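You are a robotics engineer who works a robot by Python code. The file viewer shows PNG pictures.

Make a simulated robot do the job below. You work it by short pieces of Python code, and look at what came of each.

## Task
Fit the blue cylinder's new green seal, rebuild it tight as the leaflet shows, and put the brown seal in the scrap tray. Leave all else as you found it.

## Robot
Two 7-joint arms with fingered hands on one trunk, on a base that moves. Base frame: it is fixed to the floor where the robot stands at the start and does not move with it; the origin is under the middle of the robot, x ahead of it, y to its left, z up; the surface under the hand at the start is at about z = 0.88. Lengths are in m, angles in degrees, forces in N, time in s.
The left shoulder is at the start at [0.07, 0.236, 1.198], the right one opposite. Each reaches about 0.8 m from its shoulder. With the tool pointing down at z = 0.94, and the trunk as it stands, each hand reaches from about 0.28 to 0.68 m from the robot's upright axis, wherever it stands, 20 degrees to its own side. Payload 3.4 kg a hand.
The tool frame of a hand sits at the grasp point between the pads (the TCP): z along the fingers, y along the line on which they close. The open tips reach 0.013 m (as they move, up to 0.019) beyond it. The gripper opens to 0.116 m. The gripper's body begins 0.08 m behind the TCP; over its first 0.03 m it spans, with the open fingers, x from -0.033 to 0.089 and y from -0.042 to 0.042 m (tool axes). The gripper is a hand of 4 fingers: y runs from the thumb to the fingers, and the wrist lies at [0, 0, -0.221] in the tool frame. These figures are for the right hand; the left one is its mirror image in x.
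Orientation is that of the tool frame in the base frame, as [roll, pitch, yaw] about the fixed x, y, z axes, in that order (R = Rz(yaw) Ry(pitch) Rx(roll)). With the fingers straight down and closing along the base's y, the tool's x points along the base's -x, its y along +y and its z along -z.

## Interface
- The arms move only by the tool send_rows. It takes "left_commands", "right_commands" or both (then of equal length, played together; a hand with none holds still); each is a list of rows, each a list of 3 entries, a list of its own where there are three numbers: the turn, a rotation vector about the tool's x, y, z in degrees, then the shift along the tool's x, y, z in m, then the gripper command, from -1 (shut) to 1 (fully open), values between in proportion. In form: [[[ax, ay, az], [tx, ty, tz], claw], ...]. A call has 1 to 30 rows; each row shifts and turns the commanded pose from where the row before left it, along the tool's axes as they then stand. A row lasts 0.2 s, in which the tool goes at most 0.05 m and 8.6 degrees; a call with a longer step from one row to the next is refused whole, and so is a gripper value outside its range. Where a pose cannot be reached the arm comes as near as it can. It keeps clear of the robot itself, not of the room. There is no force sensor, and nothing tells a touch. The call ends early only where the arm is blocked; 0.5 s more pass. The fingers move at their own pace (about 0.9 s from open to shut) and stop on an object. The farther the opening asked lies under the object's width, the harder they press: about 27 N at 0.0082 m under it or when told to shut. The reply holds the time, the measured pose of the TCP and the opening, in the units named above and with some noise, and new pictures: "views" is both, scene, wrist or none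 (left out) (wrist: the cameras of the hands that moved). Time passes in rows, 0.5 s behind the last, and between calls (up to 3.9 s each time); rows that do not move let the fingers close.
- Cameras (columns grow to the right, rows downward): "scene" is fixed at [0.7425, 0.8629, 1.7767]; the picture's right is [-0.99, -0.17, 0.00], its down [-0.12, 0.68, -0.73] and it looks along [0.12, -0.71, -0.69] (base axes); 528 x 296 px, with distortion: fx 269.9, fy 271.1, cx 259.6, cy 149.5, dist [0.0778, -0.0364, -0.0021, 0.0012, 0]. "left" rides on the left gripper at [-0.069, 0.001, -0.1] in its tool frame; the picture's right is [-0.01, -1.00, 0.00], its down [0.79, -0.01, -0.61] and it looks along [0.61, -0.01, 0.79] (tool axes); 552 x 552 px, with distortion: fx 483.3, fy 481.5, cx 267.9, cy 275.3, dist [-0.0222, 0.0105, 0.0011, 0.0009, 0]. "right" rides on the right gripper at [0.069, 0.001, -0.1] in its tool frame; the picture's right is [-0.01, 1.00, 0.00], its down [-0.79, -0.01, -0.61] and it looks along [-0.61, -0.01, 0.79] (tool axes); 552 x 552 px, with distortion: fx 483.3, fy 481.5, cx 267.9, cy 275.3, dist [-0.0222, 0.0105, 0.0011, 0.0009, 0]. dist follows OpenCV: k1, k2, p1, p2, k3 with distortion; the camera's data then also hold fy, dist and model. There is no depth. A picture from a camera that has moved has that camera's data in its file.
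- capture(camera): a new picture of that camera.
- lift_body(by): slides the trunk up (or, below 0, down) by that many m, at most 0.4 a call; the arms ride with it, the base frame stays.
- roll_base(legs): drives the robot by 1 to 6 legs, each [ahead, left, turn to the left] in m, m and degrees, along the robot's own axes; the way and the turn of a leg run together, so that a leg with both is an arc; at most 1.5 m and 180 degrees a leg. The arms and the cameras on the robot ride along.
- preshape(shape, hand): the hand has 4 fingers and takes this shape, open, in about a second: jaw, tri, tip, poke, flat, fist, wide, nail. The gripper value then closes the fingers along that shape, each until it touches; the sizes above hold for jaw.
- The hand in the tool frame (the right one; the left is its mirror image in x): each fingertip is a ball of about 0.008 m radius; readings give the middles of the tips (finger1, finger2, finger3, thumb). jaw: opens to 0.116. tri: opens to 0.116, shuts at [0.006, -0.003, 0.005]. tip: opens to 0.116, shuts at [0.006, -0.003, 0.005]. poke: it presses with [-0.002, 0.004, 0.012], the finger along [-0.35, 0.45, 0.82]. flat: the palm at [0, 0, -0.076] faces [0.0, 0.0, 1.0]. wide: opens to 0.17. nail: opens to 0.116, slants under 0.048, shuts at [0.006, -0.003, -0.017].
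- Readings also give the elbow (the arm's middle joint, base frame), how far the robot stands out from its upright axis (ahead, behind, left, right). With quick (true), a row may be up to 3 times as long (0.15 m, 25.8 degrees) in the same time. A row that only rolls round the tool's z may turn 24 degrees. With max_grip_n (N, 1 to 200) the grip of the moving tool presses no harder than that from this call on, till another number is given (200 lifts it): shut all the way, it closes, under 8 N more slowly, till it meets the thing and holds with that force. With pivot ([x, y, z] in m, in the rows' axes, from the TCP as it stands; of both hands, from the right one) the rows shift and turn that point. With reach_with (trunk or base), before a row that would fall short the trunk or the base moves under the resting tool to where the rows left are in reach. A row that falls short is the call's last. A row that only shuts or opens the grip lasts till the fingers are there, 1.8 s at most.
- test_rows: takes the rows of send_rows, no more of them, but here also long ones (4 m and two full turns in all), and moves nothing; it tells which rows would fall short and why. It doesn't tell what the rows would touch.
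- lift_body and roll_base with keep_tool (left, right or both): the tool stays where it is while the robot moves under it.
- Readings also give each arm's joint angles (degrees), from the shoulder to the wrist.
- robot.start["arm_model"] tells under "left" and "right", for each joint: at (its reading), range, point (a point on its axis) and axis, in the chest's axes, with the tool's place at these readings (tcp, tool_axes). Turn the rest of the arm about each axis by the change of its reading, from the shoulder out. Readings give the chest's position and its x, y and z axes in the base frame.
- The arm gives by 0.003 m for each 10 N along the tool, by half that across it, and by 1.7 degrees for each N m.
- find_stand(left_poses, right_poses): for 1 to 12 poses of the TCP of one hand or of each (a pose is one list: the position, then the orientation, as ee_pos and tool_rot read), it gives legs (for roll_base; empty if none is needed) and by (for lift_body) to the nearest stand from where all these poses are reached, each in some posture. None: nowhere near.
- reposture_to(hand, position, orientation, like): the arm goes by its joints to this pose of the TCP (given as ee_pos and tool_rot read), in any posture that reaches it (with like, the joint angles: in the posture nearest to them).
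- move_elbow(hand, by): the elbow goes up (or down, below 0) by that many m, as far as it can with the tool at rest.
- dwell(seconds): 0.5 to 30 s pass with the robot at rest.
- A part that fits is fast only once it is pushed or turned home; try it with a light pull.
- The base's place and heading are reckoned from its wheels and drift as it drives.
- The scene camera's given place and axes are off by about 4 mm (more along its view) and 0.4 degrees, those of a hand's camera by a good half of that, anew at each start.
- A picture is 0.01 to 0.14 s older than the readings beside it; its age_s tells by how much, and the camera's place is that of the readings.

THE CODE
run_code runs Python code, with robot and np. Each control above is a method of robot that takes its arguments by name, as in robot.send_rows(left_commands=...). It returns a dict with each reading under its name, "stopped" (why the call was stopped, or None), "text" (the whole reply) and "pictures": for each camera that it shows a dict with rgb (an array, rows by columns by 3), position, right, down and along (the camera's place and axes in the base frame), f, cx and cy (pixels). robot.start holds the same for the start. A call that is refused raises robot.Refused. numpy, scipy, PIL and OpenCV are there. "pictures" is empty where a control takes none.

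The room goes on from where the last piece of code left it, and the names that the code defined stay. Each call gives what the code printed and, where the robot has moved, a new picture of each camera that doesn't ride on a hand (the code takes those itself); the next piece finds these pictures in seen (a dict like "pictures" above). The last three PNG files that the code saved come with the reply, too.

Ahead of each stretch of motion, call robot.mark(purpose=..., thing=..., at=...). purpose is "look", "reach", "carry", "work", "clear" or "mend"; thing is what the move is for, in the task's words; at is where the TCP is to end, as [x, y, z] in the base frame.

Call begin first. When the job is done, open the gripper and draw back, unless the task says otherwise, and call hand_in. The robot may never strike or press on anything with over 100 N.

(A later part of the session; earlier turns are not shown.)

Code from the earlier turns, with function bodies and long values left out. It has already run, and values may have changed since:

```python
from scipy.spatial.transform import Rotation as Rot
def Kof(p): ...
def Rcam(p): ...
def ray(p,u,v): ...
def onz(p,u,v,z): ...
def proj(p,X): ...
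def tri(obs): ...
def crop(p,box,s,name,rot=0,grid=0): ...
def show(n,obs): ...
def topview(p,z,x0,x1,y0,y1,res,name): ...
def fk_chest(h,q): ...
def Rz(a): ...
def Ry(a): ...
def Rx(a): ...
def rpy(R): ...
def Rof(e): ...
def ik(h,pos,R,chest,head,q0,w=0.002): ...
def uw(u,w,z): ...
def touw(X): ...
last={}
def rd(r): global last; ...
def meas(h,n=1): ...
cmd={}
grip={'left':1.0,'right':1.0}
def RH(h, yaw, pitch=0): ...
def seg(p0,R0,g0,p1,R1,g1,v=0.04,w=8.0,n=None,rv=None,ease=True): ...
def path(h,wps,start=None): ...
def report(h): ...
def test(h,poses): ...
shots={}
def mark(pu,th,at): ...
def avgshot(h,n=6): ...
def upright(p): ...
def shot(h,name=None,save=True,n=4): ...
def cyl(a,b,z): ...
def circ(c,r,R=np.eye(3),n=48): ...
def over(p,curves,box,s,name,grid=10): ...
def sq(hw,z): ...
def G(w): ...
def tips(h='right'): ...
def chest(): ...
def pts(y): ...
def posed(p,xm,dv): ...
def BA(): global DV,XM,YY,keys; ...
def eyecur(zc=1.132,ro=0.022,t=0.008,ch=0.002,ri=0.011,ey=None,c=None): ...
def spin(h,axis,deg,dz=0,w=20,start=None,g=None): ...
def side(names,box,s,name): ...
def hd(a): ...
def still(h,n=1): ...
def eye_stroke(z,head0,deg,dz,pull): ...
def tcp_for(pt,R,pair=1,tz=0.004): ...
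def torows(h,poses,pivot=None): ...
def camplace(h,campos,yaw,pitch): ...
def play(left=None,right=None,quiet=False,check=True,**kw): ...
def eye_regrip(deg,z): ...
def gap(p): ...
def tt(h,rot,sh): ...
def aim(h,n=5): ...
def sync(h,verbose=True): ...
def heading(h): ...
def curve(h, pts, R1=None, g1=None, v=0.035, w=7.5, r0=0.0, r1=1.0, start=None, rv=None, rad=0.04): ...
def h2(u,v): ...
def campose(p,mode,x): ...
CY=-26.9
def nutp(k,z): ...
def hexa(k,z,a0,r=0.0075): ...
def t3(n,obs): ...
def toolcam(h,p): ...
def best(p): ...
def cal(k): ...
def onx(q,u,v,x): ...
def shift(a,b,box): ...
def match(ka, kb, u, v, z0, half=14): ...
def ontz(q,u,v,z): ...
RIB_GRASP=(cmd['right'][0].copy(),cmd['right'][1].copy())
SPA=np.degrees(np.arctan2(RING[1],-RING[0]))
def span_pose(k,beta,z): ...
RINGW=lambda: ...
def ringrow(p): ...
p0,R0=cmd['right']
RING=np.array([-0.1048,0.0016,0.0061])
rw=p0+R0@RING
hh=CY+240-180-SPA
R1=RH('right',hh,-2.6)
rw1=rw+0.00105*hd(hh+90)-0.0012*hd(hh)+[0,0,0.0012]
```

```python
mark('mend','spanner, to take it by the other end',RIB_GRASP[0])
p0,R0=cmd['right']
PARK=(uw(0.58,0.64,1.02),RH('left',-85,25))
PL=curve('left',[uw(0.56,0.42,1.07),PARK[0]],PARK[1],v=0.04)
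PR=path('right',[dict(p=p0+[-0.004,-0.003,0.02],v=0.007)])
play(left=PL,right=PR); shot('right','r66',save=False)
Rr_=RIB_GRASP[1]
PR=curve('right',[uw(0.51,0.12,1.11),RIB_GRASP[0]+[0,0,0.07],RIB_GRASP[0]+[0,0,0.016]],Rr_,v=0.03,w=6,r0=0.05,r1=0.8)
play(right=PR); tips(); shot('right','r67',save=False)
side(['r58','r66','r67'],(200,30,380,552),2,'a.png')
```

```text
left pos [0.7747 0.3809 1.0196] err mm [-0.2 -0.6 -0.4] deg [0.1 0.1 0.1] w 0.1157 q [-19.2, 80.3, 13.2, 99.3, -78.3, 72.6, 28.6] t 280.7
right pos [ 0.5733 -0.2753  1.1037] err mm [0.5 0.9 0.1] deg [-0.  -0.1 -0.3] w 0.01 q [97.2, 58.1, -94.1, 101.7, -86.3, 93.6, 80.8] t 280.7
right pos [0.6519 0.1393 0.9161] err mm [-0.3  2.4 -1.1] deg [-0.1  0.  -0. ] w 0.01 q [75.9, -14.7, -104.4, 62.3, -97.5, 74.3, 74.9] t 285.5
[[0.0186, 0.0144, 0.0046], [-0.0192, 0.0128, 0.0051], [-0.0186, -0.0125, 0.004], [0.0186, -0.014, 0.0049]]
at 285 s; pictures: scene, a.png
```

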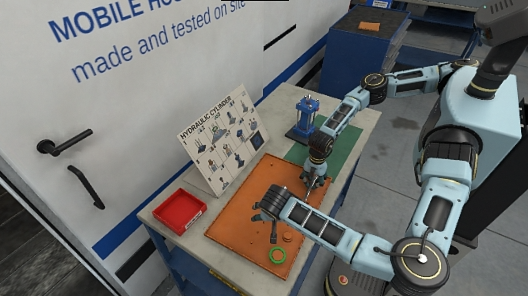

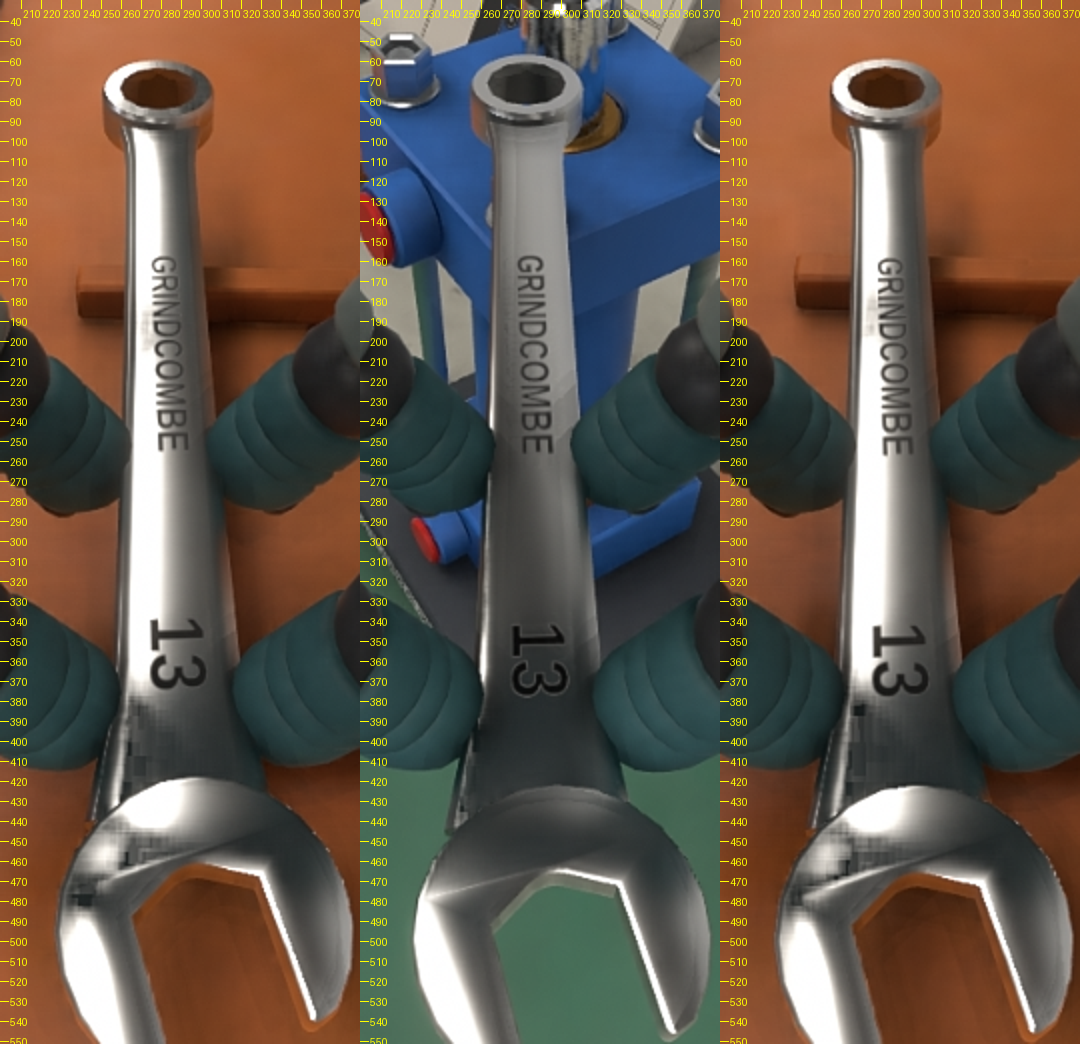

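```python
play(right=path('right',[dict(p=RIB_GRASP[0]-[0,0,0.0003],v=0.006),dict(g=G(0.026),n=1)])); sync('right'); p=shot('right','r68',save=False); p['aim']=cmd['right']
crop(p,(200,400,400,552),5,'a.png',grid=10); crop(p,(230,40,340,170),3,'b.png',grid=10)
p0,R0=cmd['right']; hs=heading('right'); print(hs)
pg2=p0+(0.1057-0.056)*hd(hs+1); R2=RH('right',hs+181)
P=path('right',[dict(p=p0+[0,0,0.03],n=2)]); P+=spin('right',P[-1][0],181,start=P[-1],w=23); P+=path('right',[dict(p=pg2+[0,0,0.03],n=2),dict(p=pg2,n=2)],start=P[-1]); test('right',P)
```

```text
right pos [0.6493 0.1403 0.9056] err mm [-2.9  3.4  4.7] deg [-0.6 -0.2 -0.1] w 0.0262 q [74.6, -15.7, -105.4, 60.3, -98.2, 73.4, 74.6] t 287.7
sync right drift [ 0.6  0.5 -0. ] [-0.07  0.03 -0.09] meas-aim [-3.5  2.9  4.7]
73.83164609845088
right hand would fall short: row 13, 14, 15 (row 13: the arm would meet the robot's body; short by 0.017 m and 0.0 degrees; the last pose is in reach with the trunk moved by -0.15 m; with reach_with the robot looks for a place from which the rows are in reach)
right fingertips at the last pose, as now bent (base frame): [[0.691, 0.199, 0.896], [0.681, 0.162, 0.896], [0.64, 0.173, 0.897], [0.654, 0.208, 0.898]]
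at 288 s; pictures: scene, a.png, b.png
```

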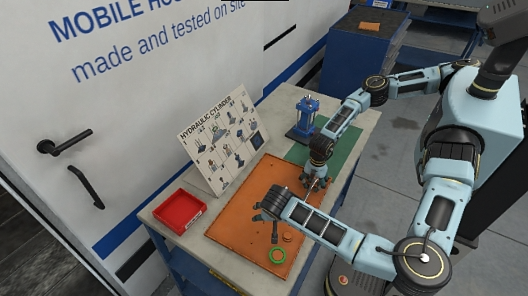

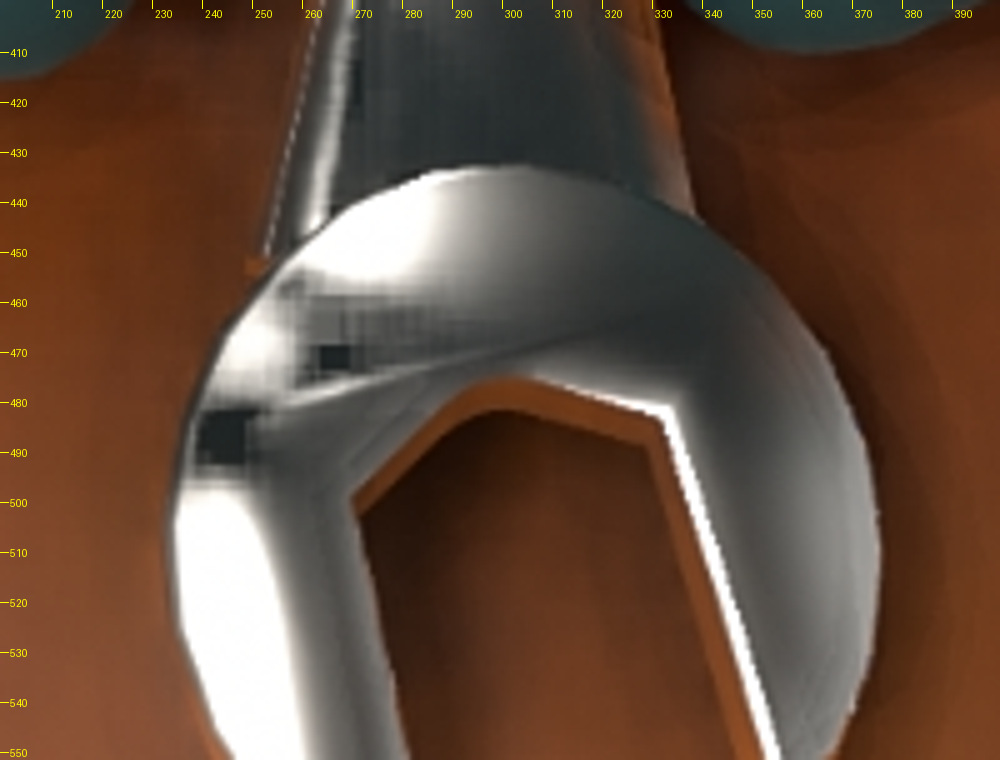

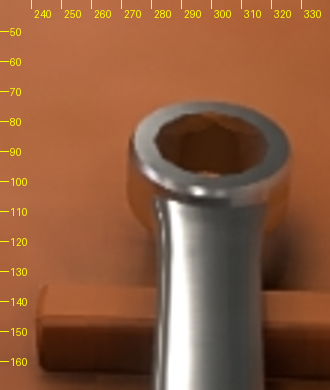

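```python
mark('reach','spanner, by its ring end',pg2)
P=path('right',[dict(p=p0+[0,0,0.035],n=3)]); P+=spin('right',P[-1][0],181,start=P[-1],w=23)
play(right=P)
rd(robot.lift_body(by=-0.12,keep_tool='both')); print(last['stopped'],last['chest position']); sync('left'); sync('right')
P=path('right',[dict(p=pg2+[0,0,0.03],R=R2,n=3)]); test('right',P+path('right',[dict(p=pg2,n=2)],start=P[-1]))
play(right=P); sync('right'); p=shot('right','r69',save=False); p['aim']=cmd['right']; crop(p,(190,30,390,552),2,'a.png',grid=10)
```

```text
right pos [0.6521 0.1387 0.9356] err mm [-0.7  1.3 -0.3] deg [-0.2  0.2 -0. ] w 0.026 q [80.5, -14.5, -105.7, 64.4, -92.8, 74.1, -105.2] t 290.8
None [0.2294, 0.1498, 1.1793]
sync left drift [ 0.6  0.4 -0. ] [0.03 0.05 0.03] meas-aim [-0.   1.1 -0.3]
sync right drift [-0.1  0.9  0.5] [ 0.03  0.   -0.03] meas-aim [0.3 0.9 2.4]
right hand would fall short: row 5 (row 5: joint 2 at its end (1 is at the shoulder); short by 0.007 m and 0.0 degrees; another posture of the arm reaches the last pose; with reach_with the robot looks for a place from which the rows are in reach)
right fingertips at the last pose, as now bent (base frame): [[0.691, 0.198, 0.896], [0.681, 0.161, 0.896], [0.641, 0.172, 0.897], [0.65, 0.209, 0.896]]
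right pos [0.6655 0.1859 0.9324] err mm [-0.3  0.5  1.5] deg [-0.1  0.3 -0.2] w 0.026 q [88.1, -23.2, -92.3, 55.7, -90.5, 87.8, -106.5] t 294.1
sync right drift [-0.   0.1 -0.1] [ 0.  0. -0.] meas-aim [-0.2  0.5  1.6]
at 294 s; pictures: scene, a.png
```

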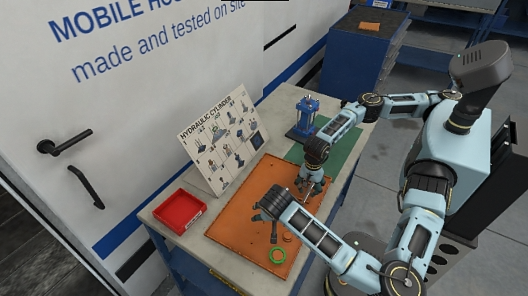

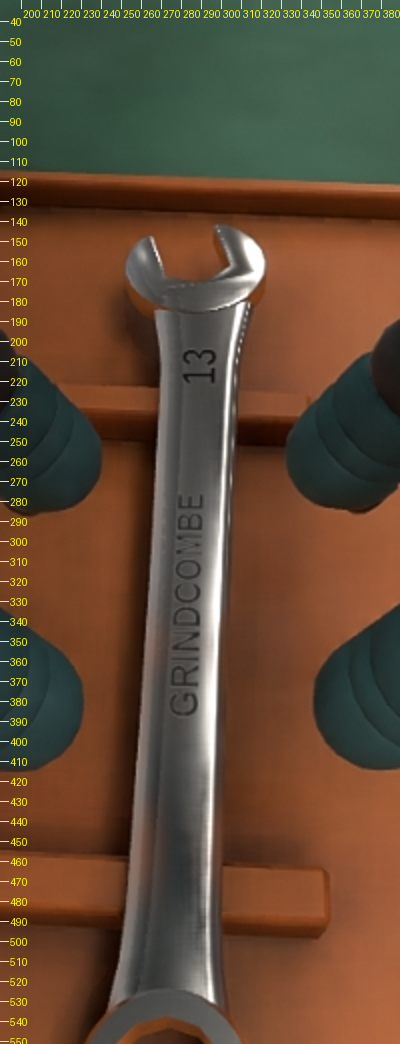

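```python
q=cal('r69'); zt=0.8985
a=onz(q,287,205,zt); b=onz(q,273.5,510,zt); jaw=onz(q,286,161,zt+0.001); rg=onz(q,271,525,zt+0.003); rib=onz(q,320,477,0.894)
hs=np.degrees(np.arctan2(*(a-b)[[1,0]]))%360; print(a,b,hs,jaw,np.linalg.norm(jaw-rg)+0.0105,(rib-jaw)@hd(hs))
R2=RH('right',hs); pg2=(a+hd(hs)*((jaw-a)@hd(hs)-0.096))*[1,1,0]+[0,0,0.9016]; print(pg2,(rib-pg2)@hd(hs))
ch=np.array(last['chest position']); q0=np.array(last['right_joint angles'])
for dq in ([0]*7,[-15,0,25,0,-20,0,0],[-30,0,50,0,-40,0,0],[10,0,-15,0,10,0,0]):
    qq,e,ea=ik('right',pg2,R2,ch,-20.9,q0+dq); print(qq.round(0),round(e,4),(Rz(-20.9)@fk_chest('right',qq)[2][3]+ch).round(3))
print(last['right_elbow'])
for d in (0,0.005,0.01): test('right',path('right',[dict(p=pg2+d*hd(hs),R=R2,v=0.008)]))
```

```text
[0.64660963 0.12078766 0.8985    ] [0.6798824  0.22403329 0.8985    ] 252.13752599961975 [0.64014681 0.09686341 0.8995    ] 0.14770634048291023 -0.12365281063222792
[0.66846335 0.18859989 0.9016    ] -0.027652810632227912
[  81.  -21.  -90.   58.  -99.   87. -104.] 0.0048 [ 0.479 -0.064  1.137]
[  81.  -21.  -90.   58.  -99.   87. -104.] 0.0048 [ 0.479 -0.064  1.137]
[  81.  -21.  -90.   58.  -99.   87. -104.] 0.0048 [ 0.479 -0.064  1.137]
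[  81.  -21.  -90.   58.  -99.   87. -104.] 0.0048 [ 0.479 -0.064  1.137]
[0.4802, -0.0576, 1.1655]
right hand would fall short: row 2, 4 (row 2: joint 2 at its end (1 is at the shoulder); short by 0.006 m and 0.0 degrees; no clear posture reaches the last pose from here; it does with the base 0.1 m ahead and 0.0 to the left; it does with the tool turned by [14.0, -5.0, 0.0] degrees about the base axes; with reach_with the robot looks for a place from which the rows are in reach)
right fingertips at the last pose, as now bent (base frame): [[0.694, 0.2, 0.897], [0.683, 0.164, 0.897], [0.643, 0.177, 0.898], [0.654, 0.213, 0.897]]
every row is in reach
right fingertips at the last pose, as now bent (base frame): [[0.693, 0.195, 0.897], [0.681, 0.159, 0.897], [0.641, 0.172, 0.898], [0.653, 0.208, 0.897]]
every row is in reach
right fingertips at the last pose, as now bent (base frame): [[0.691, 0.19, 0.897], [0.68, 0.154, 0.897], [0.64, 0.167, 0.898], [0.651, 0.203, 0.897]]
at 294 s; pictures: scene
```

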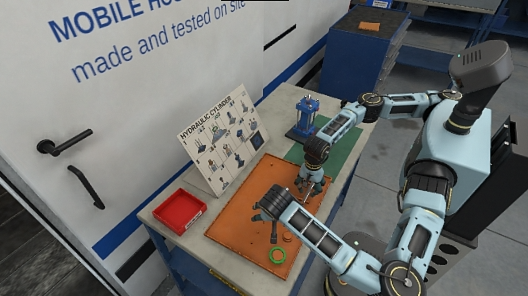

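```python
pg2=pg2+0.008*hd(hs); pg2[2]=0.9008
play(right=path('right',[dict(p=pg2,R=R2,g=G(0.022),v=0.008)])); shot('right','r70',save=False)
play(right=path('right',[dict(g=-1,n=1)]),max_grip_n=6); tips(); shot('right','r71',save=False)
RIB_GRASP2=(pg2.copy(),R2.copy())
mark('carry','spanner',nutp('NR',1.073)+0.088*hd(168))
play(right=path('right',[dict(p=pg2+[0,0,0.02],v=0.007)])); tips(); shot('right','r72',save=False)
side(['r70','r71','r72'],(200,50,380,552),2,'a.png')
```

```text
right pos [0.6658 0.1812 0.9014] err mm [-0.2  0.2  0.6] deg [-0.1  0.1  0.2] w 0.0229 q [85.1, -22.5, -95.1, 56.3, -92.2, 84.8, -104.1] t 295.6
right pos [0.6662 0.1811 0.901 ] err mm [0.2 0.1 0.2] deg [-0.1  0.1  0.2] w 0.0089 q [85.0, -22.5, -95.1, 56.2, -92.2, 84.8, -104.2] t 296.8
[[0.019, 0.0114, 0.0049], [-0.0193, 0.0112, 0.0039], [-0.0191, -0.0135, 0.0048], [0.0195, -0.0124, 0.0048]]
right pos [0.6659 0.1813 0.921 ] err mm [-0.1  0.3  0.2] deg [0.  0.1 0.2] w 0.009 q [87.1, -22.1, -93.4, 57.1, -91.2, 86.5, -103.9] t 298.2
[[0.019, 0.0114, 0.0049], [-0.0193, 0.0112, 0.0039], [-0.0196, -0.0133, 0.0043], [0.0195, -0.0124, 0.0048]]
at 298 s; pictures: scene, a.png
```

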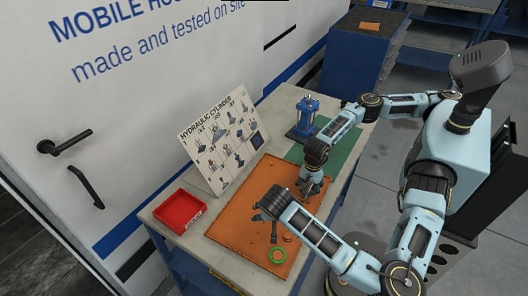

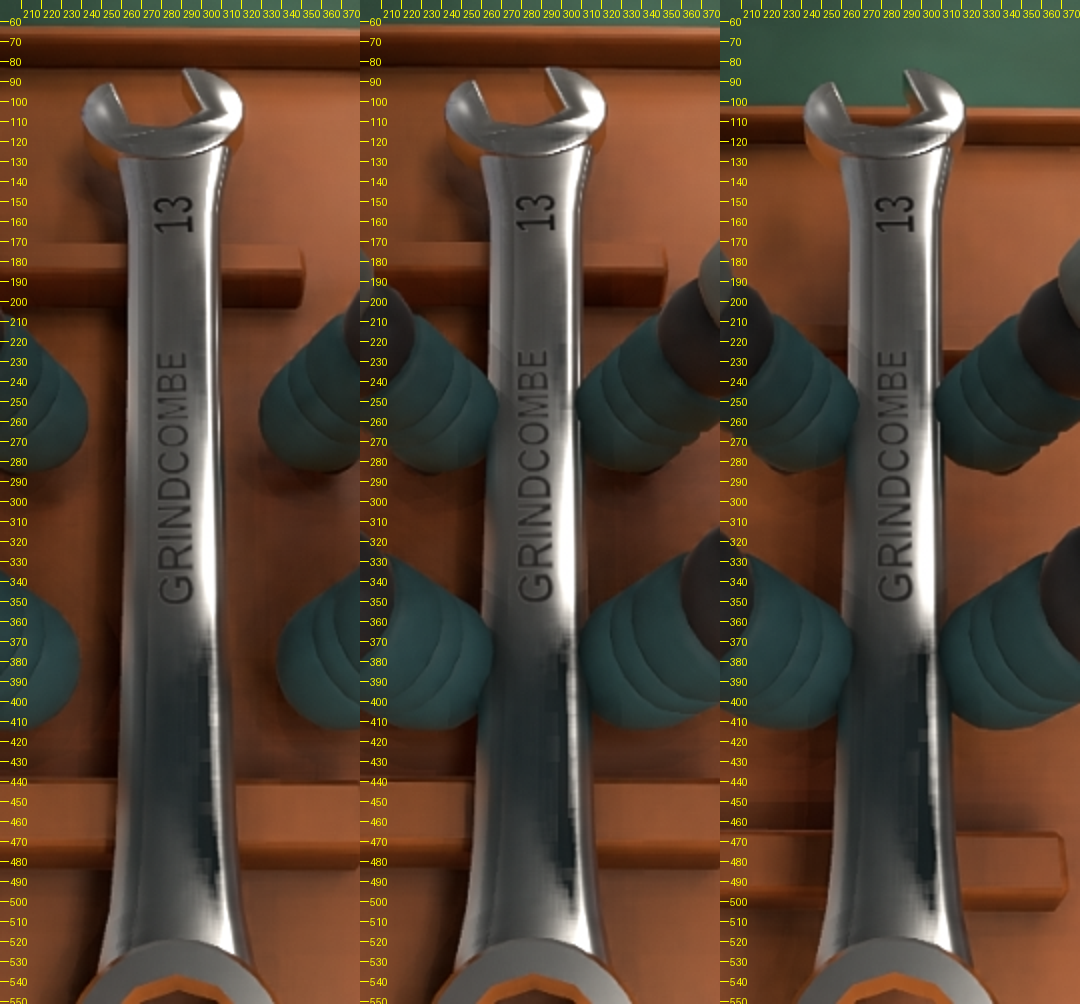

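```python
q=toolcam('right',shots['r68']); zt=0.0065
pts68={n:ontz(q,u,v,zt) for n,(u,v) in dict(cL=(269.5,499),cR=(332,482),ap=(299,475),eL=(281,551),eR=(352,551),oL=(233,505),oR=(375.5,510),neck=(300,432.5)).items()}
for n,x in pts68.items(): print(n,(x*1000).round(1))
dL=pts68['eL']-pts68['cL']; dR=pts68['eR']-pts68['cR']; print([np.degrees(np.arctan2(d[1],d[0])) for d in (dL,dR)], np.linalg.norm(pts68['cL']-pts68['cR']))
crop(shots['r72'],(232,72,332,140),10,'a.png',grid=10)
```

```text
cL [43.5  4.4  6.5]
cR [40.3 -8.6  6.5]
ap [38.8 -1.7  6.5]
eL [52.9  2.1  6.5]
eR [ 53.1 -11.6   6.5]
oL [44.6 11.8  6.5]
oR [ 45.8 -17.    6.5]
neck [29.8 -2.2  6.5]
[np.float64(-13.705107659170123), np.float64(-13.276939082766496)] 0.01338942344981308
at 298 s; pictures: a.png
```

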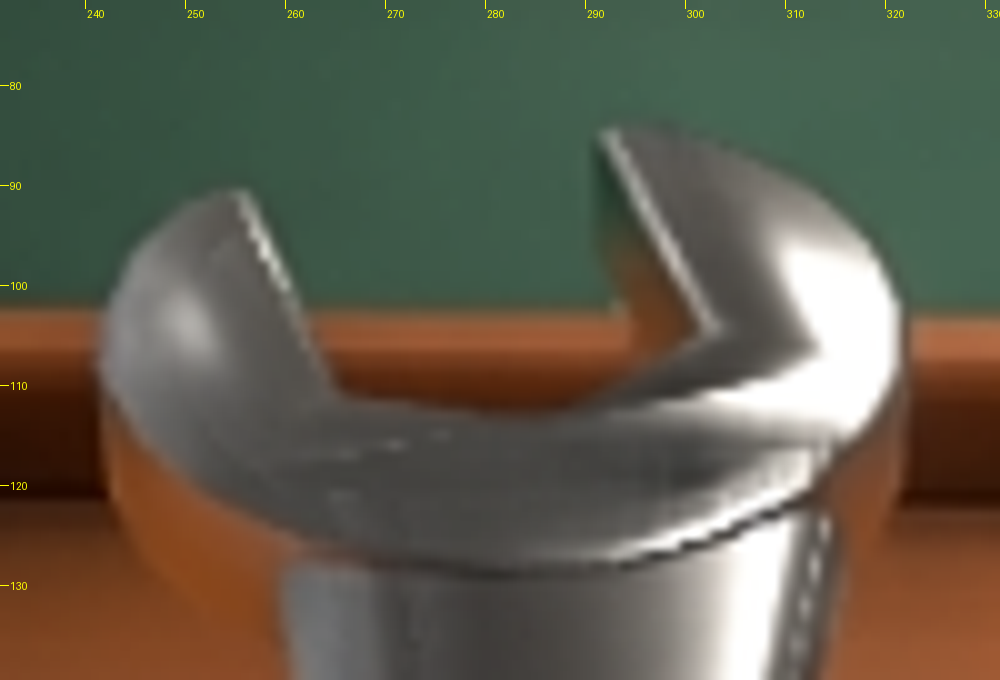

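```python
q=toolcam('right',shots['r72']); zt=0.002
J={n:ontz(q,u,v,zt) for n,(u,v) in dict(tL=(255.5,90.3),tR=(291.7,84.2),cL=(265,110.8),cR=(302.3,104.3)).items()}
for n,x in J.items(): print(n,(x*1000).round(1))
dj=(J['tL']+J['tR']-J['cL']-J['cR'])/2; print(np.linalg.norm(dj),np.degrees(np.arctan2(dj[1],-dj[0])),np.linalg.norm(J['cL']-J['cR']),np.linalg.norm(J['tL']-J['tR']))
JA=np.degrees(np.arctan2(dj[1],-dj[0])); dju=dj/np.linalg.norm(dj)
JAW=((J['cL']+J['cR'])/2+0.00375*dju)*[1,1,0]; print(JAW)
ZS=1.0745
def jaw_pose(k,gam,back=0,z=ZS):
    R=RH('right',gam-180-JA); return nutp(k,0)+back*hd(gam)-(R@JAW)*[1,1,0]+[0,0,z],R
gam=CY+270
p1,R1=jaw_pose('NR',gam,0.022)
p0=cmd['right'][0]
play(right=curve('right',[p0+[0,0,0.04],uw(0.52,0.25,0.99)],v=0.03))
rd(robot.lift_body(by=0.11)); sync('left'); sync('right')
rvv=np.array([0,0,np.radians((heading('right')-(gam-180-JA))%360)])
PR=curve('right',[uw(0.50,0.10,1.11),uw(0.54,-0.04,1.10),p1+[0,0,0.015],p1],R1,v=0.03,w=8.3,r0=0.0,r1=0.8,rv=rvv); print(len(PR),np.degrees(rvv))
play(right=PR); tips(); sync('right'); p=shot('right','r73',save=False); p['aim']=cmd['right']
over(cal('r73'),[hexa('NR',1.0747,0),circ(nutp('NR',1.0632),0.009)],(220,30,350,160),7,'a.png')
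```

```text
tL [-96.6  10.7   2. ]
tR [-100.5   -2.8    2. ]
cL [-83.7   7.    2. ]
cR [-87.5  -6.3   2. ]
0.013433423611098673 15.65625009508499 0.013888884454374856 0.01405421931650368
[-0.08920635  0.00135741  0.        ]
right pos [0.5754 0.0411 0.9902] err mm [-0.1  0.1  0.2] deg [0.  0.1 0.2] w 0.009 q [93.4, 15.2, -86.6, 106.4, -85.8, 93.1, -91.9] t 300.5
sync left drift [  0.   0. 110.] [-0. -0.  0.] meas-aim [ 0.8  0.6 -1. ]
sync right drift [  1.6  -0.9 110.8] [-0.02  0.01  0.  ] meas-aim [ 0.4 -0.6  0.4]
33 [  0.           0.         204.69499497]
right pos [ 0.5949 -0.3021  1.0753] err mm [-1.7  1.1  0.8] deg [-0.  -0.1  0.2] w 0.0091 q [89.1, 56.8, -87.7, 94.0, -90.6, 91.5, 58.6] t 310.1
[[0.019, 0.0114, 0.0049], [-0.0188, 0.0132, 0.0051], [-0.0196, -0.0133, 0.0043], [0.0195, -0.0124, 0.0048]]
sync right drift [-0.7  0.4 -0.2] [ 0.02 -0.01  0.08] meas-aim [-1.   0.8  1. ]
at 310 s; pictures: scene, a.png
```

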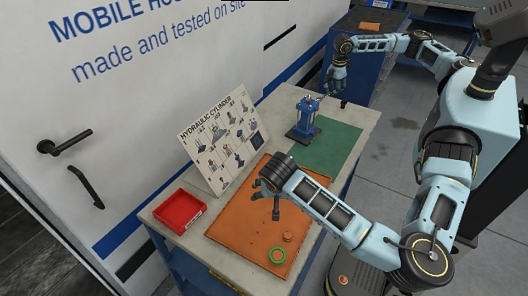

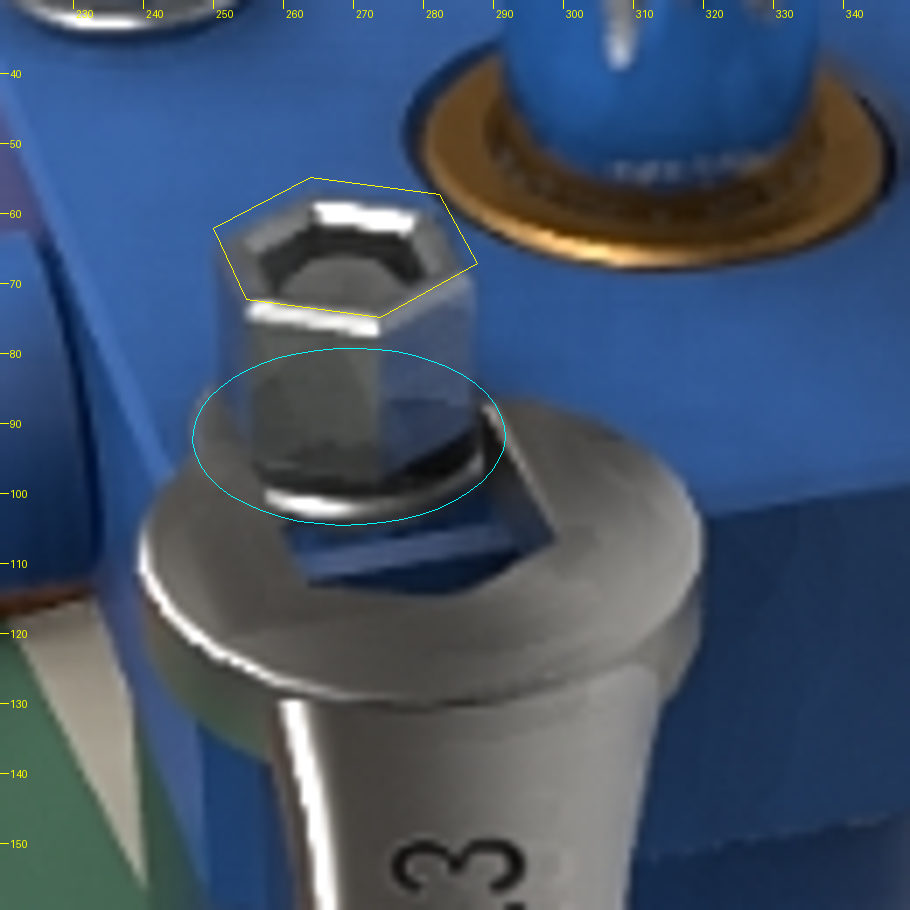

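```python
def jaw_off(key,nut_uv,cL,cR,zj=None):
    p=shots[key]; q=toolcam('right',p); t,R=best(p)
    zj=0.003 if zj is None else zj
    n_=ontz(q,*nut_uv,t[2]-1.0747); j=(ontz(q,*cL,zj)+ontz(q,*cR,zj))/2+0.00375*dju
    d=(n_-j)*[1,1,0]; lat=np.array([dju[1],-dju[0],0]); print('nut-jaw along',(d@dju*1000).round(1),'left',(d@lat*1000).round(2),'jaw',j.round(4)); return d@dju,d@lat,j*[1,1,0]
al,la,JAW=jaw_off('r73',(268.3,67),(262.5,113),(298.7,106.5))
p0,R0=cmd['right']; lat=np.array([dju[1],-dju[0],0]); print(lat)
mark('work','loosen the near right nut with the spanner',p0+R0@(dju*al))
play(right=path('right',[dict(p=p0+R0@(lat*la+dju*(al-0.0145)),n=3)])); sync('right',False); p=shot('right','r74',save=False); p['aim']=cmd['right']
crop(p,(230,50,330,140),9,'a.png',grid=10)
```

```text
nut-jaw along 19.9 left -1.85 jaw [-0.0894  0.0025  0.003 ]
[0.26986528 0.96289809 0.        ]
right pos [ 0.6008 -0.2989  1.0745] err mm [ 0.8 -0.   0.2] deg [-0.2 -0.1  0.1] w 0.0091 q [91.7, 55.8, -90.7, 93.5, -89.3, 90.6, 59.1] t 311.2
at 311 s; pictures: scene, a.png
```

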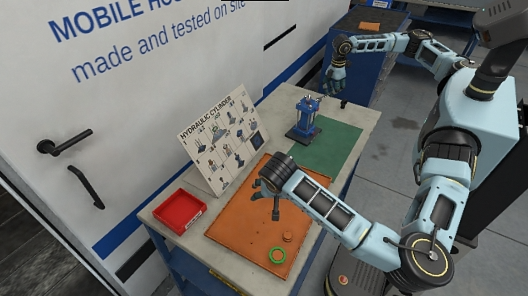

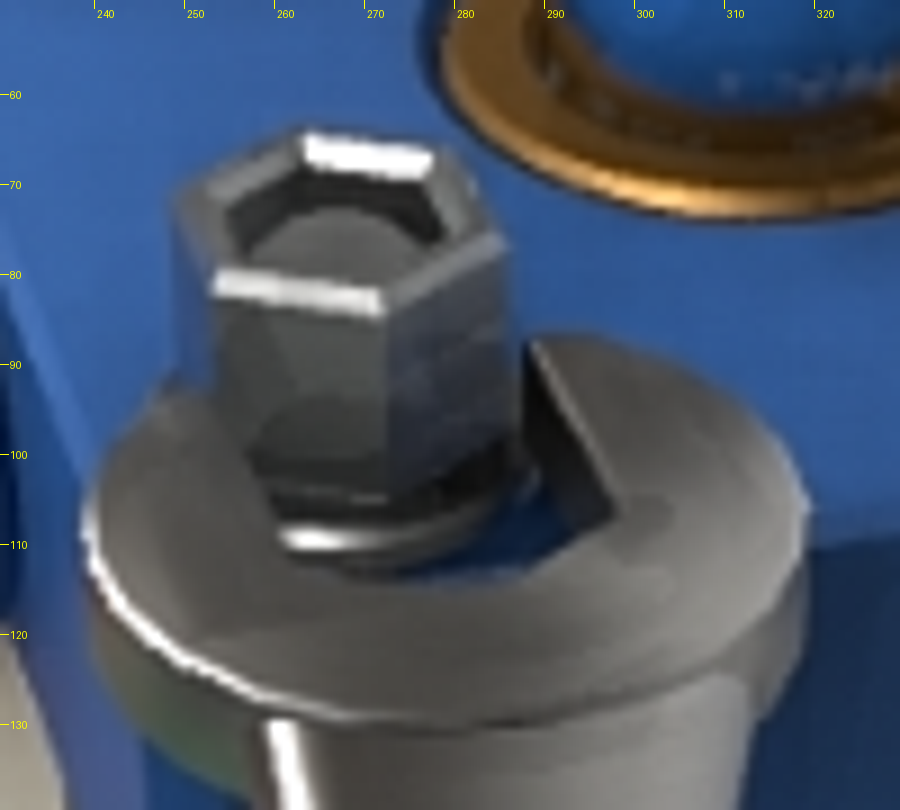

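```python
p0,R0=cmd['right']
play(right=path('right',[dict(p=p0+R0@(dju*0.0145),n=5,ease=False)])); sync('right',False); tips(); p=shot('right','r75',save=False); p['aim']=cmd['right']
crop(p,(230,50,330,140),7,'a.png',grid=10)
```

```text
right pos [ 0.6063 -0.2872  1.0734] err mm [-0.2 -1.2 -0.9] deg [-0.1 -0.2  0.1] w 0.009 q [91.5, 53.9, -90.6, 93.5, -89.4, 90.5, 61.0] t 312.7
[[0.019, 0.0114, 0.0049], [-0.0188, 0.0132, 0.0051], [-0.0196, -0.0133, 0.0043], [0.0195, -0.0124, 0.0048]]
at 313 s; pictures: scene, a.png
```

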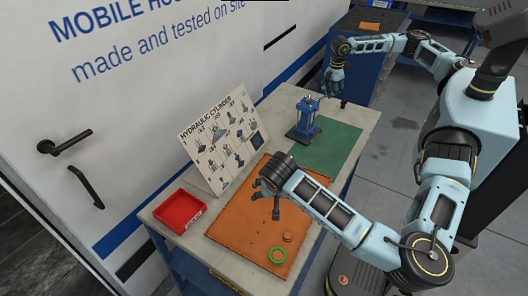

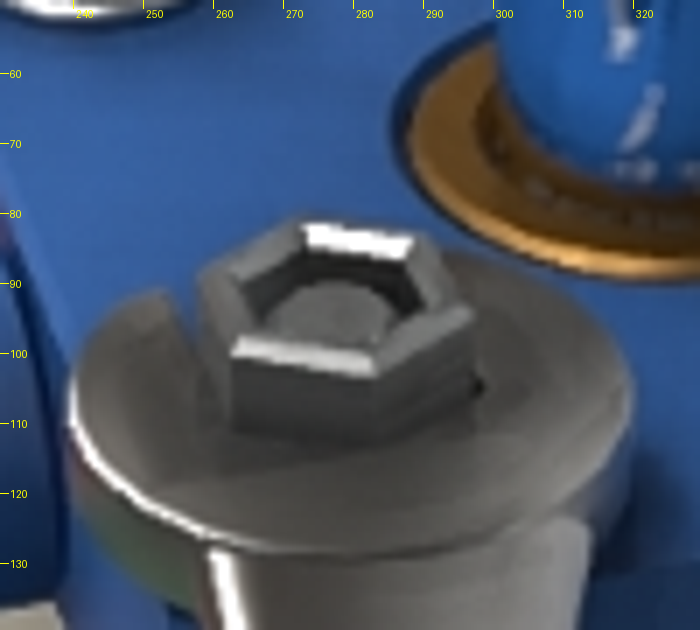

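```python
AX=(cmd['right'][0]+cmd['right'][1]@JAW); print(AX-nutp('NR',AX[2]))
def defl(h='right'): 
    p,R=meas(h); print('  tool-frame err mm',(cmd[h][1].T@(p-cmd[h][0])*1000).round(1),'deg',Rot.from_matrix(cmd[h][1].T@R).as_rotvec(degrees=True).round(1),'tips y',[round(t[1]*1000,1) for t in last[h+'_fingertips']],'z',[round(t[2]*1000,1) for t in last[h+'_fingertips']])
play(right=spin('right',AX,6,w=2),quiet=True); defl(); shot('right','r76',save=False)
play(right=spin('right',AX,6,w=2),quiet=True); defl(); shot('right','r77',save=False)
side(['r75','r76','r77'],(190,20,400,440),2,'a.png')
```

```text
[-0.00095492 -0.00128402  0.        ]
  tool-frame err mm [ 0.1  2.5 -1. ] deg [ 0.1 -0.   0.2] tips y [13.9, 13.2, -12.5, -10.7] z [4.9, 5.1, 4.2, 4.8]
  tool-frame err mm [ 0.   1.5 -1.3] deg [-0.2  0.1  0. ] tips y [15.7, 14.5, -12.5, -8.5] z [6.3, 4.9, 4.2, 4.1]
at 315 s; pictures: scene, a.png
```

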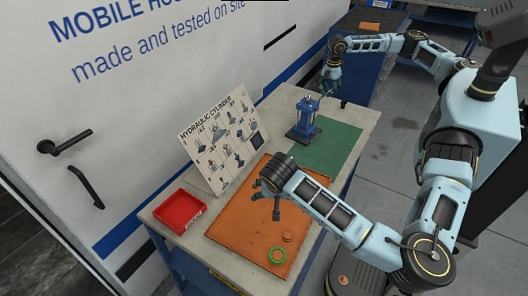

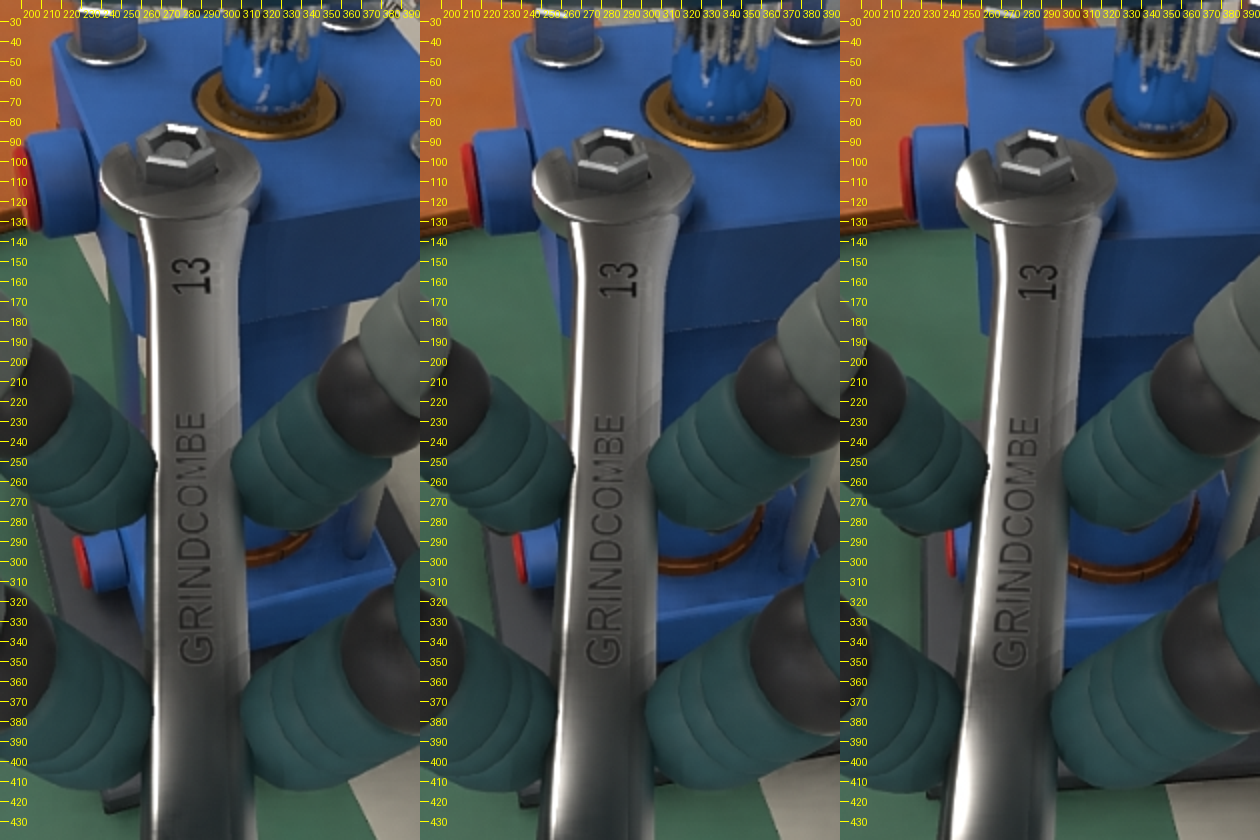

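```python
play(right=spin('right',AX,5,w=2),quiet=True); defl(); shot('right','r78',save=False)
play(right=spin('right',AX,5,w=2),quiet=True); defl(); p=shot('right','r79',save=False)
over(cal('r79'),[hexa('NR',1.0747,0),hexa('NL',1.0747,0),sq(0.04,1.062),sq(0.075,0.889),sq(0.04,0.921)],(150,20,470,460),3,'a.png',grid=20)
```

```text
tool-frame err mm [0.3 1.8 0.7] deg [-0.1  0.1  0.1] tips y [14.9, 14.5, -12.5, -9.8] z [4.8, 4.9, 4.2, 3.7]
  tool-frame err mm [ 0.8  1.4 -1.1] deg [-0.1 -0.1  0.2] tips y [14.9, 14.5, -12.5, -9.8] z [4.8, 4.9, 4.2, 3.7]
at 318 s; pictures: scene, a.png
```

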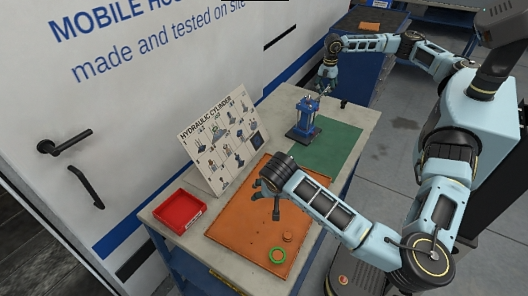

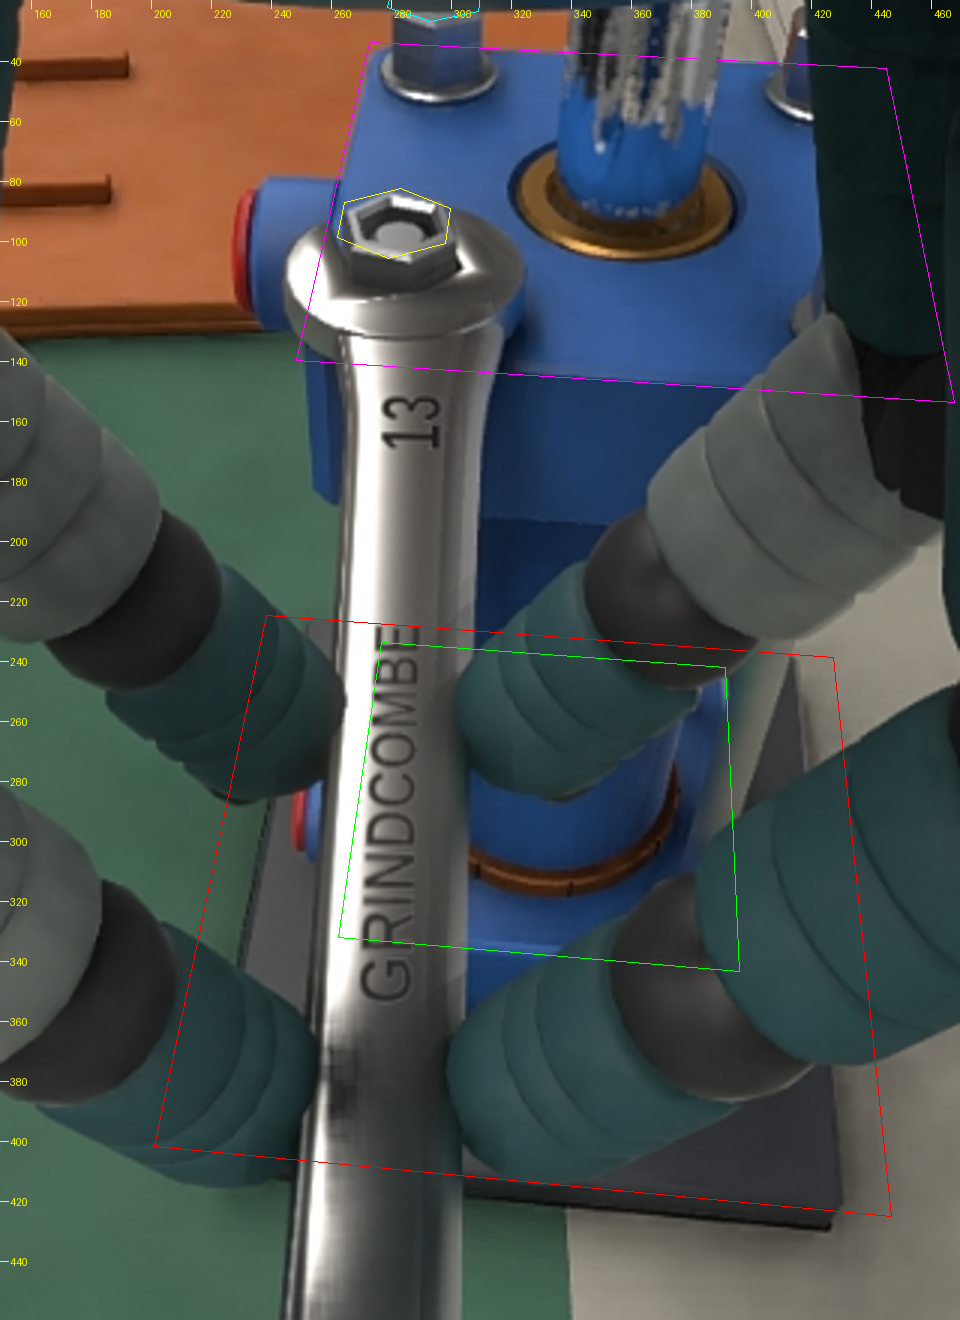

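```python
for i in range(3):
    play(right=spin('right',AX,14,0.00005,w=4),quiet=True); defl()
p=shot('right','r80',save=False)
over(cal('r80'),[hexa('NR',1.0747,56),hexa('NL',1.0747,0),sq(0.04,1.062)],(190,20,400,440),2,'a.png',grid=20)
```

```text
tool-frame err mm [ 1.2 -0.8 -0.4] deg [-0.1 -0.1  0.1] tips y [12.1, 12.1, -12.9, -12.4] z [3.9, 4.1, 5.8, 4.5]
  tool-frame err mm [ 0.3 -0.7  0.2] deg [ 0.2 -0.2  0.3] tips y [12.1, 12.1, -12.5, -12.4] z [3.9, 4.1, 4.6, 4.5]
  tool-frame err mm [ 0.6 -0.   0.9] deg [-0.2 -0.3  0.1] tips y [12.2, 12.1, -12.5, -12.4] z [3.3, 4.1, 4.6, 4.5]
at 322 s; pictures: scene, a.png
```

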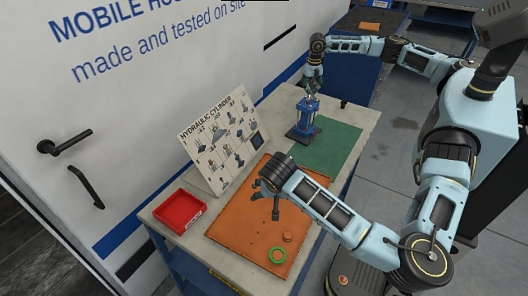

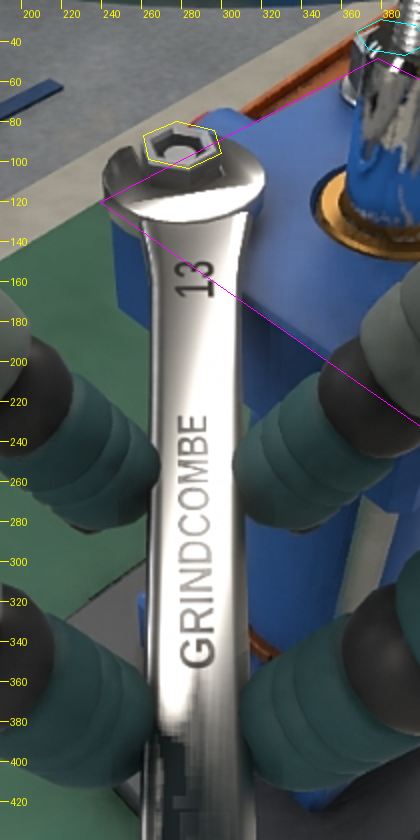

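```python
NANG={'NR':58,'FR':0,'NL':0,'FL':0}
def jaw_out(AX,undo):
    P=spin('right',AX,undo,w=3); p,R,g=P[-1]
    return P+path('right',[dict(p=p+R@(-dju*0.024),n=3,ease=False)],start=P[-1])
def jaw_shot(k,name):
    sync('right',False); p=shot('right',name,save=False); p['aim']=cmd['right']; crop(p,(230,45,330,135),8,'a.png',grid=10)
    print('pred nut',proj(cal(name),nutp(k,1.0747)).round(1))
JAW=np.array([-0.0894,0.0022,0]); ZS=1.0757
mark('clear','near right nut',cmd['right'][0])
P=jaw_out(AX,-2.5)
p1,R1=jaw_pose('FR',CY+270,0.016,ZS); pm,_=jaw_pose('FR',CY+270,0.036,ZS+0.004)
play(right=P,quiet=True)
mark('reach','far right nut',p1)
# path of the jaw itself, so that it stays clear of the nuts
def jaw_path(pts,R1,v=0.012,w=8.3,rv=None,r0=0,r1=0.85):
    p,R=cmd['right']; Q=curve('right',pts,R1,v=v,w=w,start=(p+R@JAW,R,grip['right']),rad=0.02,rv=rv,r0=r0,r1=r1)
    return [(p-R@JAW,R,g) for p,R,g in Q]
play(right=jaw_path([pm+R1@JAW,p1+R1@JAW],R1)); jaw_shot('FR','r81')
```

```text
right pos [ 0.6524 -0.3259  1.0752] err mm [ 1.1 -1.1 -0.5] deg [-0.1  0.2 -0.2] w 0.0102 q [91.1, 45.2, -90.1, 73.7, -89.6, 90.9, 50.2] t 325.7
pred nut [[263.3  74.1]]
at 326 s; pictures: scene, a.png
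```

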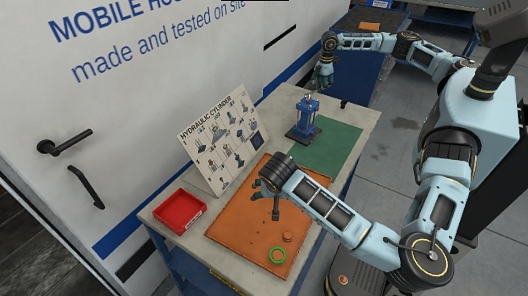

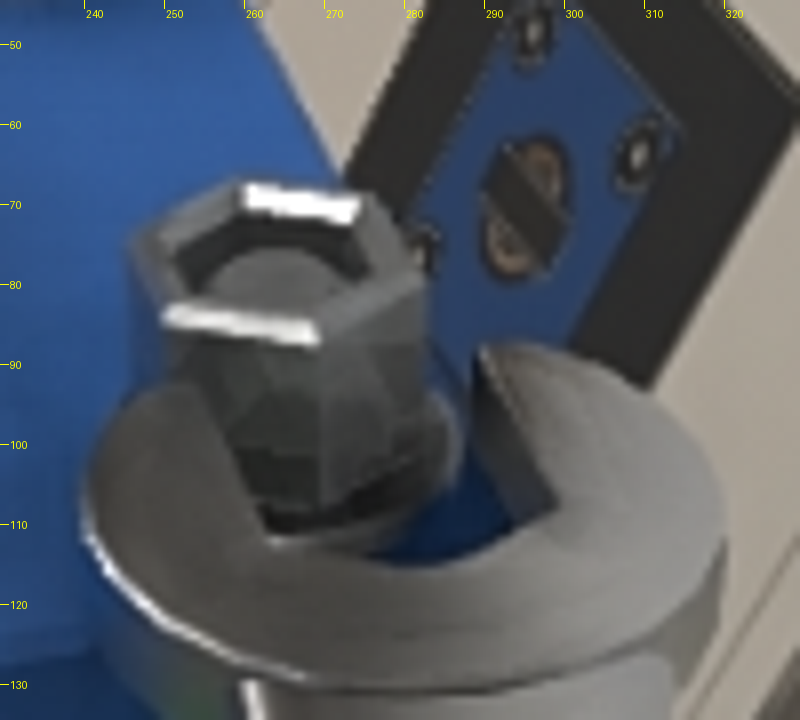

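```python
a0,l0,_=jaw_off('r74',(267.3,74),(260.8,113),(298,107))
def jaw_in(key,nut,cL,cR,name):
    global AX
    al,la,j=jaw_off(key,nut,cL,cR); p0,R0=cmd['right']
    la=la-l0-0.0003; al=al-a0+0.0145
    P=path('right',[dict(p=p0+R0@(lat*la),n=2),dict(p=p0+R0@(lat*la+dju*al),n=5,ease=False)])
    play(right=P,quiet=True); defl(); sync('right',False); p=shot('right',name,save=False); p['aim']=cmd['right']; crop(p,(230,60,330,140),5,'a.png',grid=10)
    AX=cmd['right'][0]+cmd['right'][1]@j
mark('work','loosen the far right nut with the spanner',cmd['right'][0])
jaw_in('r81',(264,77.3),(262.5,113),(299,107.5),'r82'); print(AX-nutp('FR',AX[2]))
test('right',spin('right',AX,45,w=4))
```

```text
nut-jaw along 15.0 left -0.58 jaw [-0.0892  0.0029  0.003 ]
nut-jaw along 14.9 left 1.24 jaw [-0.0891  0.0024  0.003 ]
  tool-frame err mm [-0.6  0.5  0.8] deg [0.1 0.1 0.2] tips y [12.2, 12.1, -12.5, -13.3] z [3.3, 4.1, 4.6, 4.6]
[-0.00170088 -0.00140413  0.        ]
every row is in reach
right fingertips at the last pose, as now bent (base frame): [[0.71, -0.353, 1.071], [0.709, -0.315, 1.071], [0.734, -0.314, 1.071], [0.735, -0.351, 1.07]]
at 327 s; pictures: scene, a.png
```

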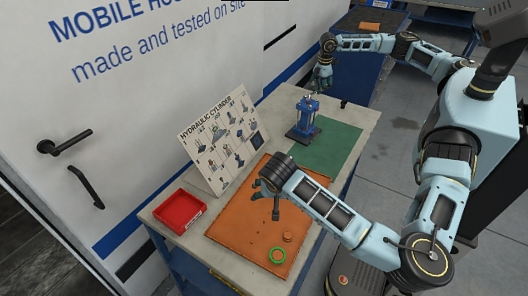

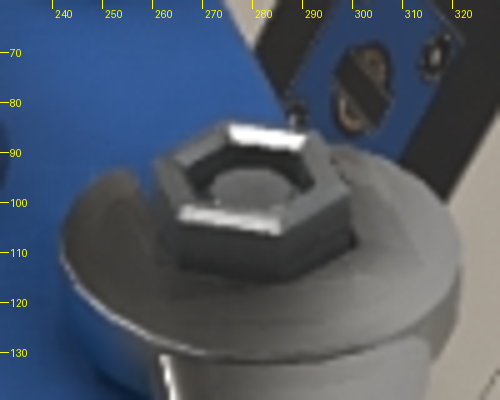

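```python
AX=(AX+nutp('FR',AX[2]))/2
for d in (15,15,15):
    play(right=spin('right',AX,d,0.00005,w=3.8),quiet=True); defl()
shot('right','r83',save=False); NANG['FR']=39
mark('clear','far right nut',cmd['right'][0])
play(right=jaw_out(AX,-2.5),quiet=True)
JAW=np.array([-0.0903,0.0023,0])
p1,R1=jaw_pose('NL',CY+210,0.016,ZS); pm,_=jaw_pose('NL',CY+210,0.036,ZS+0.004)
mark('reach','near left nut',p1)
play(right=jaw_path([cyl(0,-0.075,1.092),cyl(-0.075,-0.06,1.092),cyl(-0.078,0.0,1.09),pm+R1@JAW,p1+R1@JAW],R1,v=0.02,r1=0.8)); jaw_shot('NL','r84')
crop(shots['r83'],(230,60,330,140),4,'b.png',grid=10)
```

```text
tool-frame err mm [ 0.   2.4 -0. ] deg [-0.2  0.1  0.3] tips y [16.3, 13.0, -11.8, -9.7] z [6.0, 5.4, 4.0, 3.9]
  tool-frame err mm [-0.2  1.4 -0.7] deg [-0.2  0.2  0.3] tips y [13.0, 13.1, -11.8, -11.2] z [3.7, 3.3, 4.0, 4.7]
  tool-frame err mm [ 1.5  1.3 -1.5] deg [ 0.  -0.1 -0.1] tips y [13.0, 12.4, -13.5, -13.0] z [3.7, 4.1, 4.1, 4.0]
right pos [ 0.5872 -0.1512  1.076 ] err mm [-0.2 -2.3  0.3] deg [-0.1  0.2 -0.1] w 0.0097 q [93.0, 45.3, -91.3, 109.3, -87.7, 90.2, 145.8] t 337.6
pred nut [[262.9  74.6]]
at 338 s; pictures: scene, a.png, b.png
```

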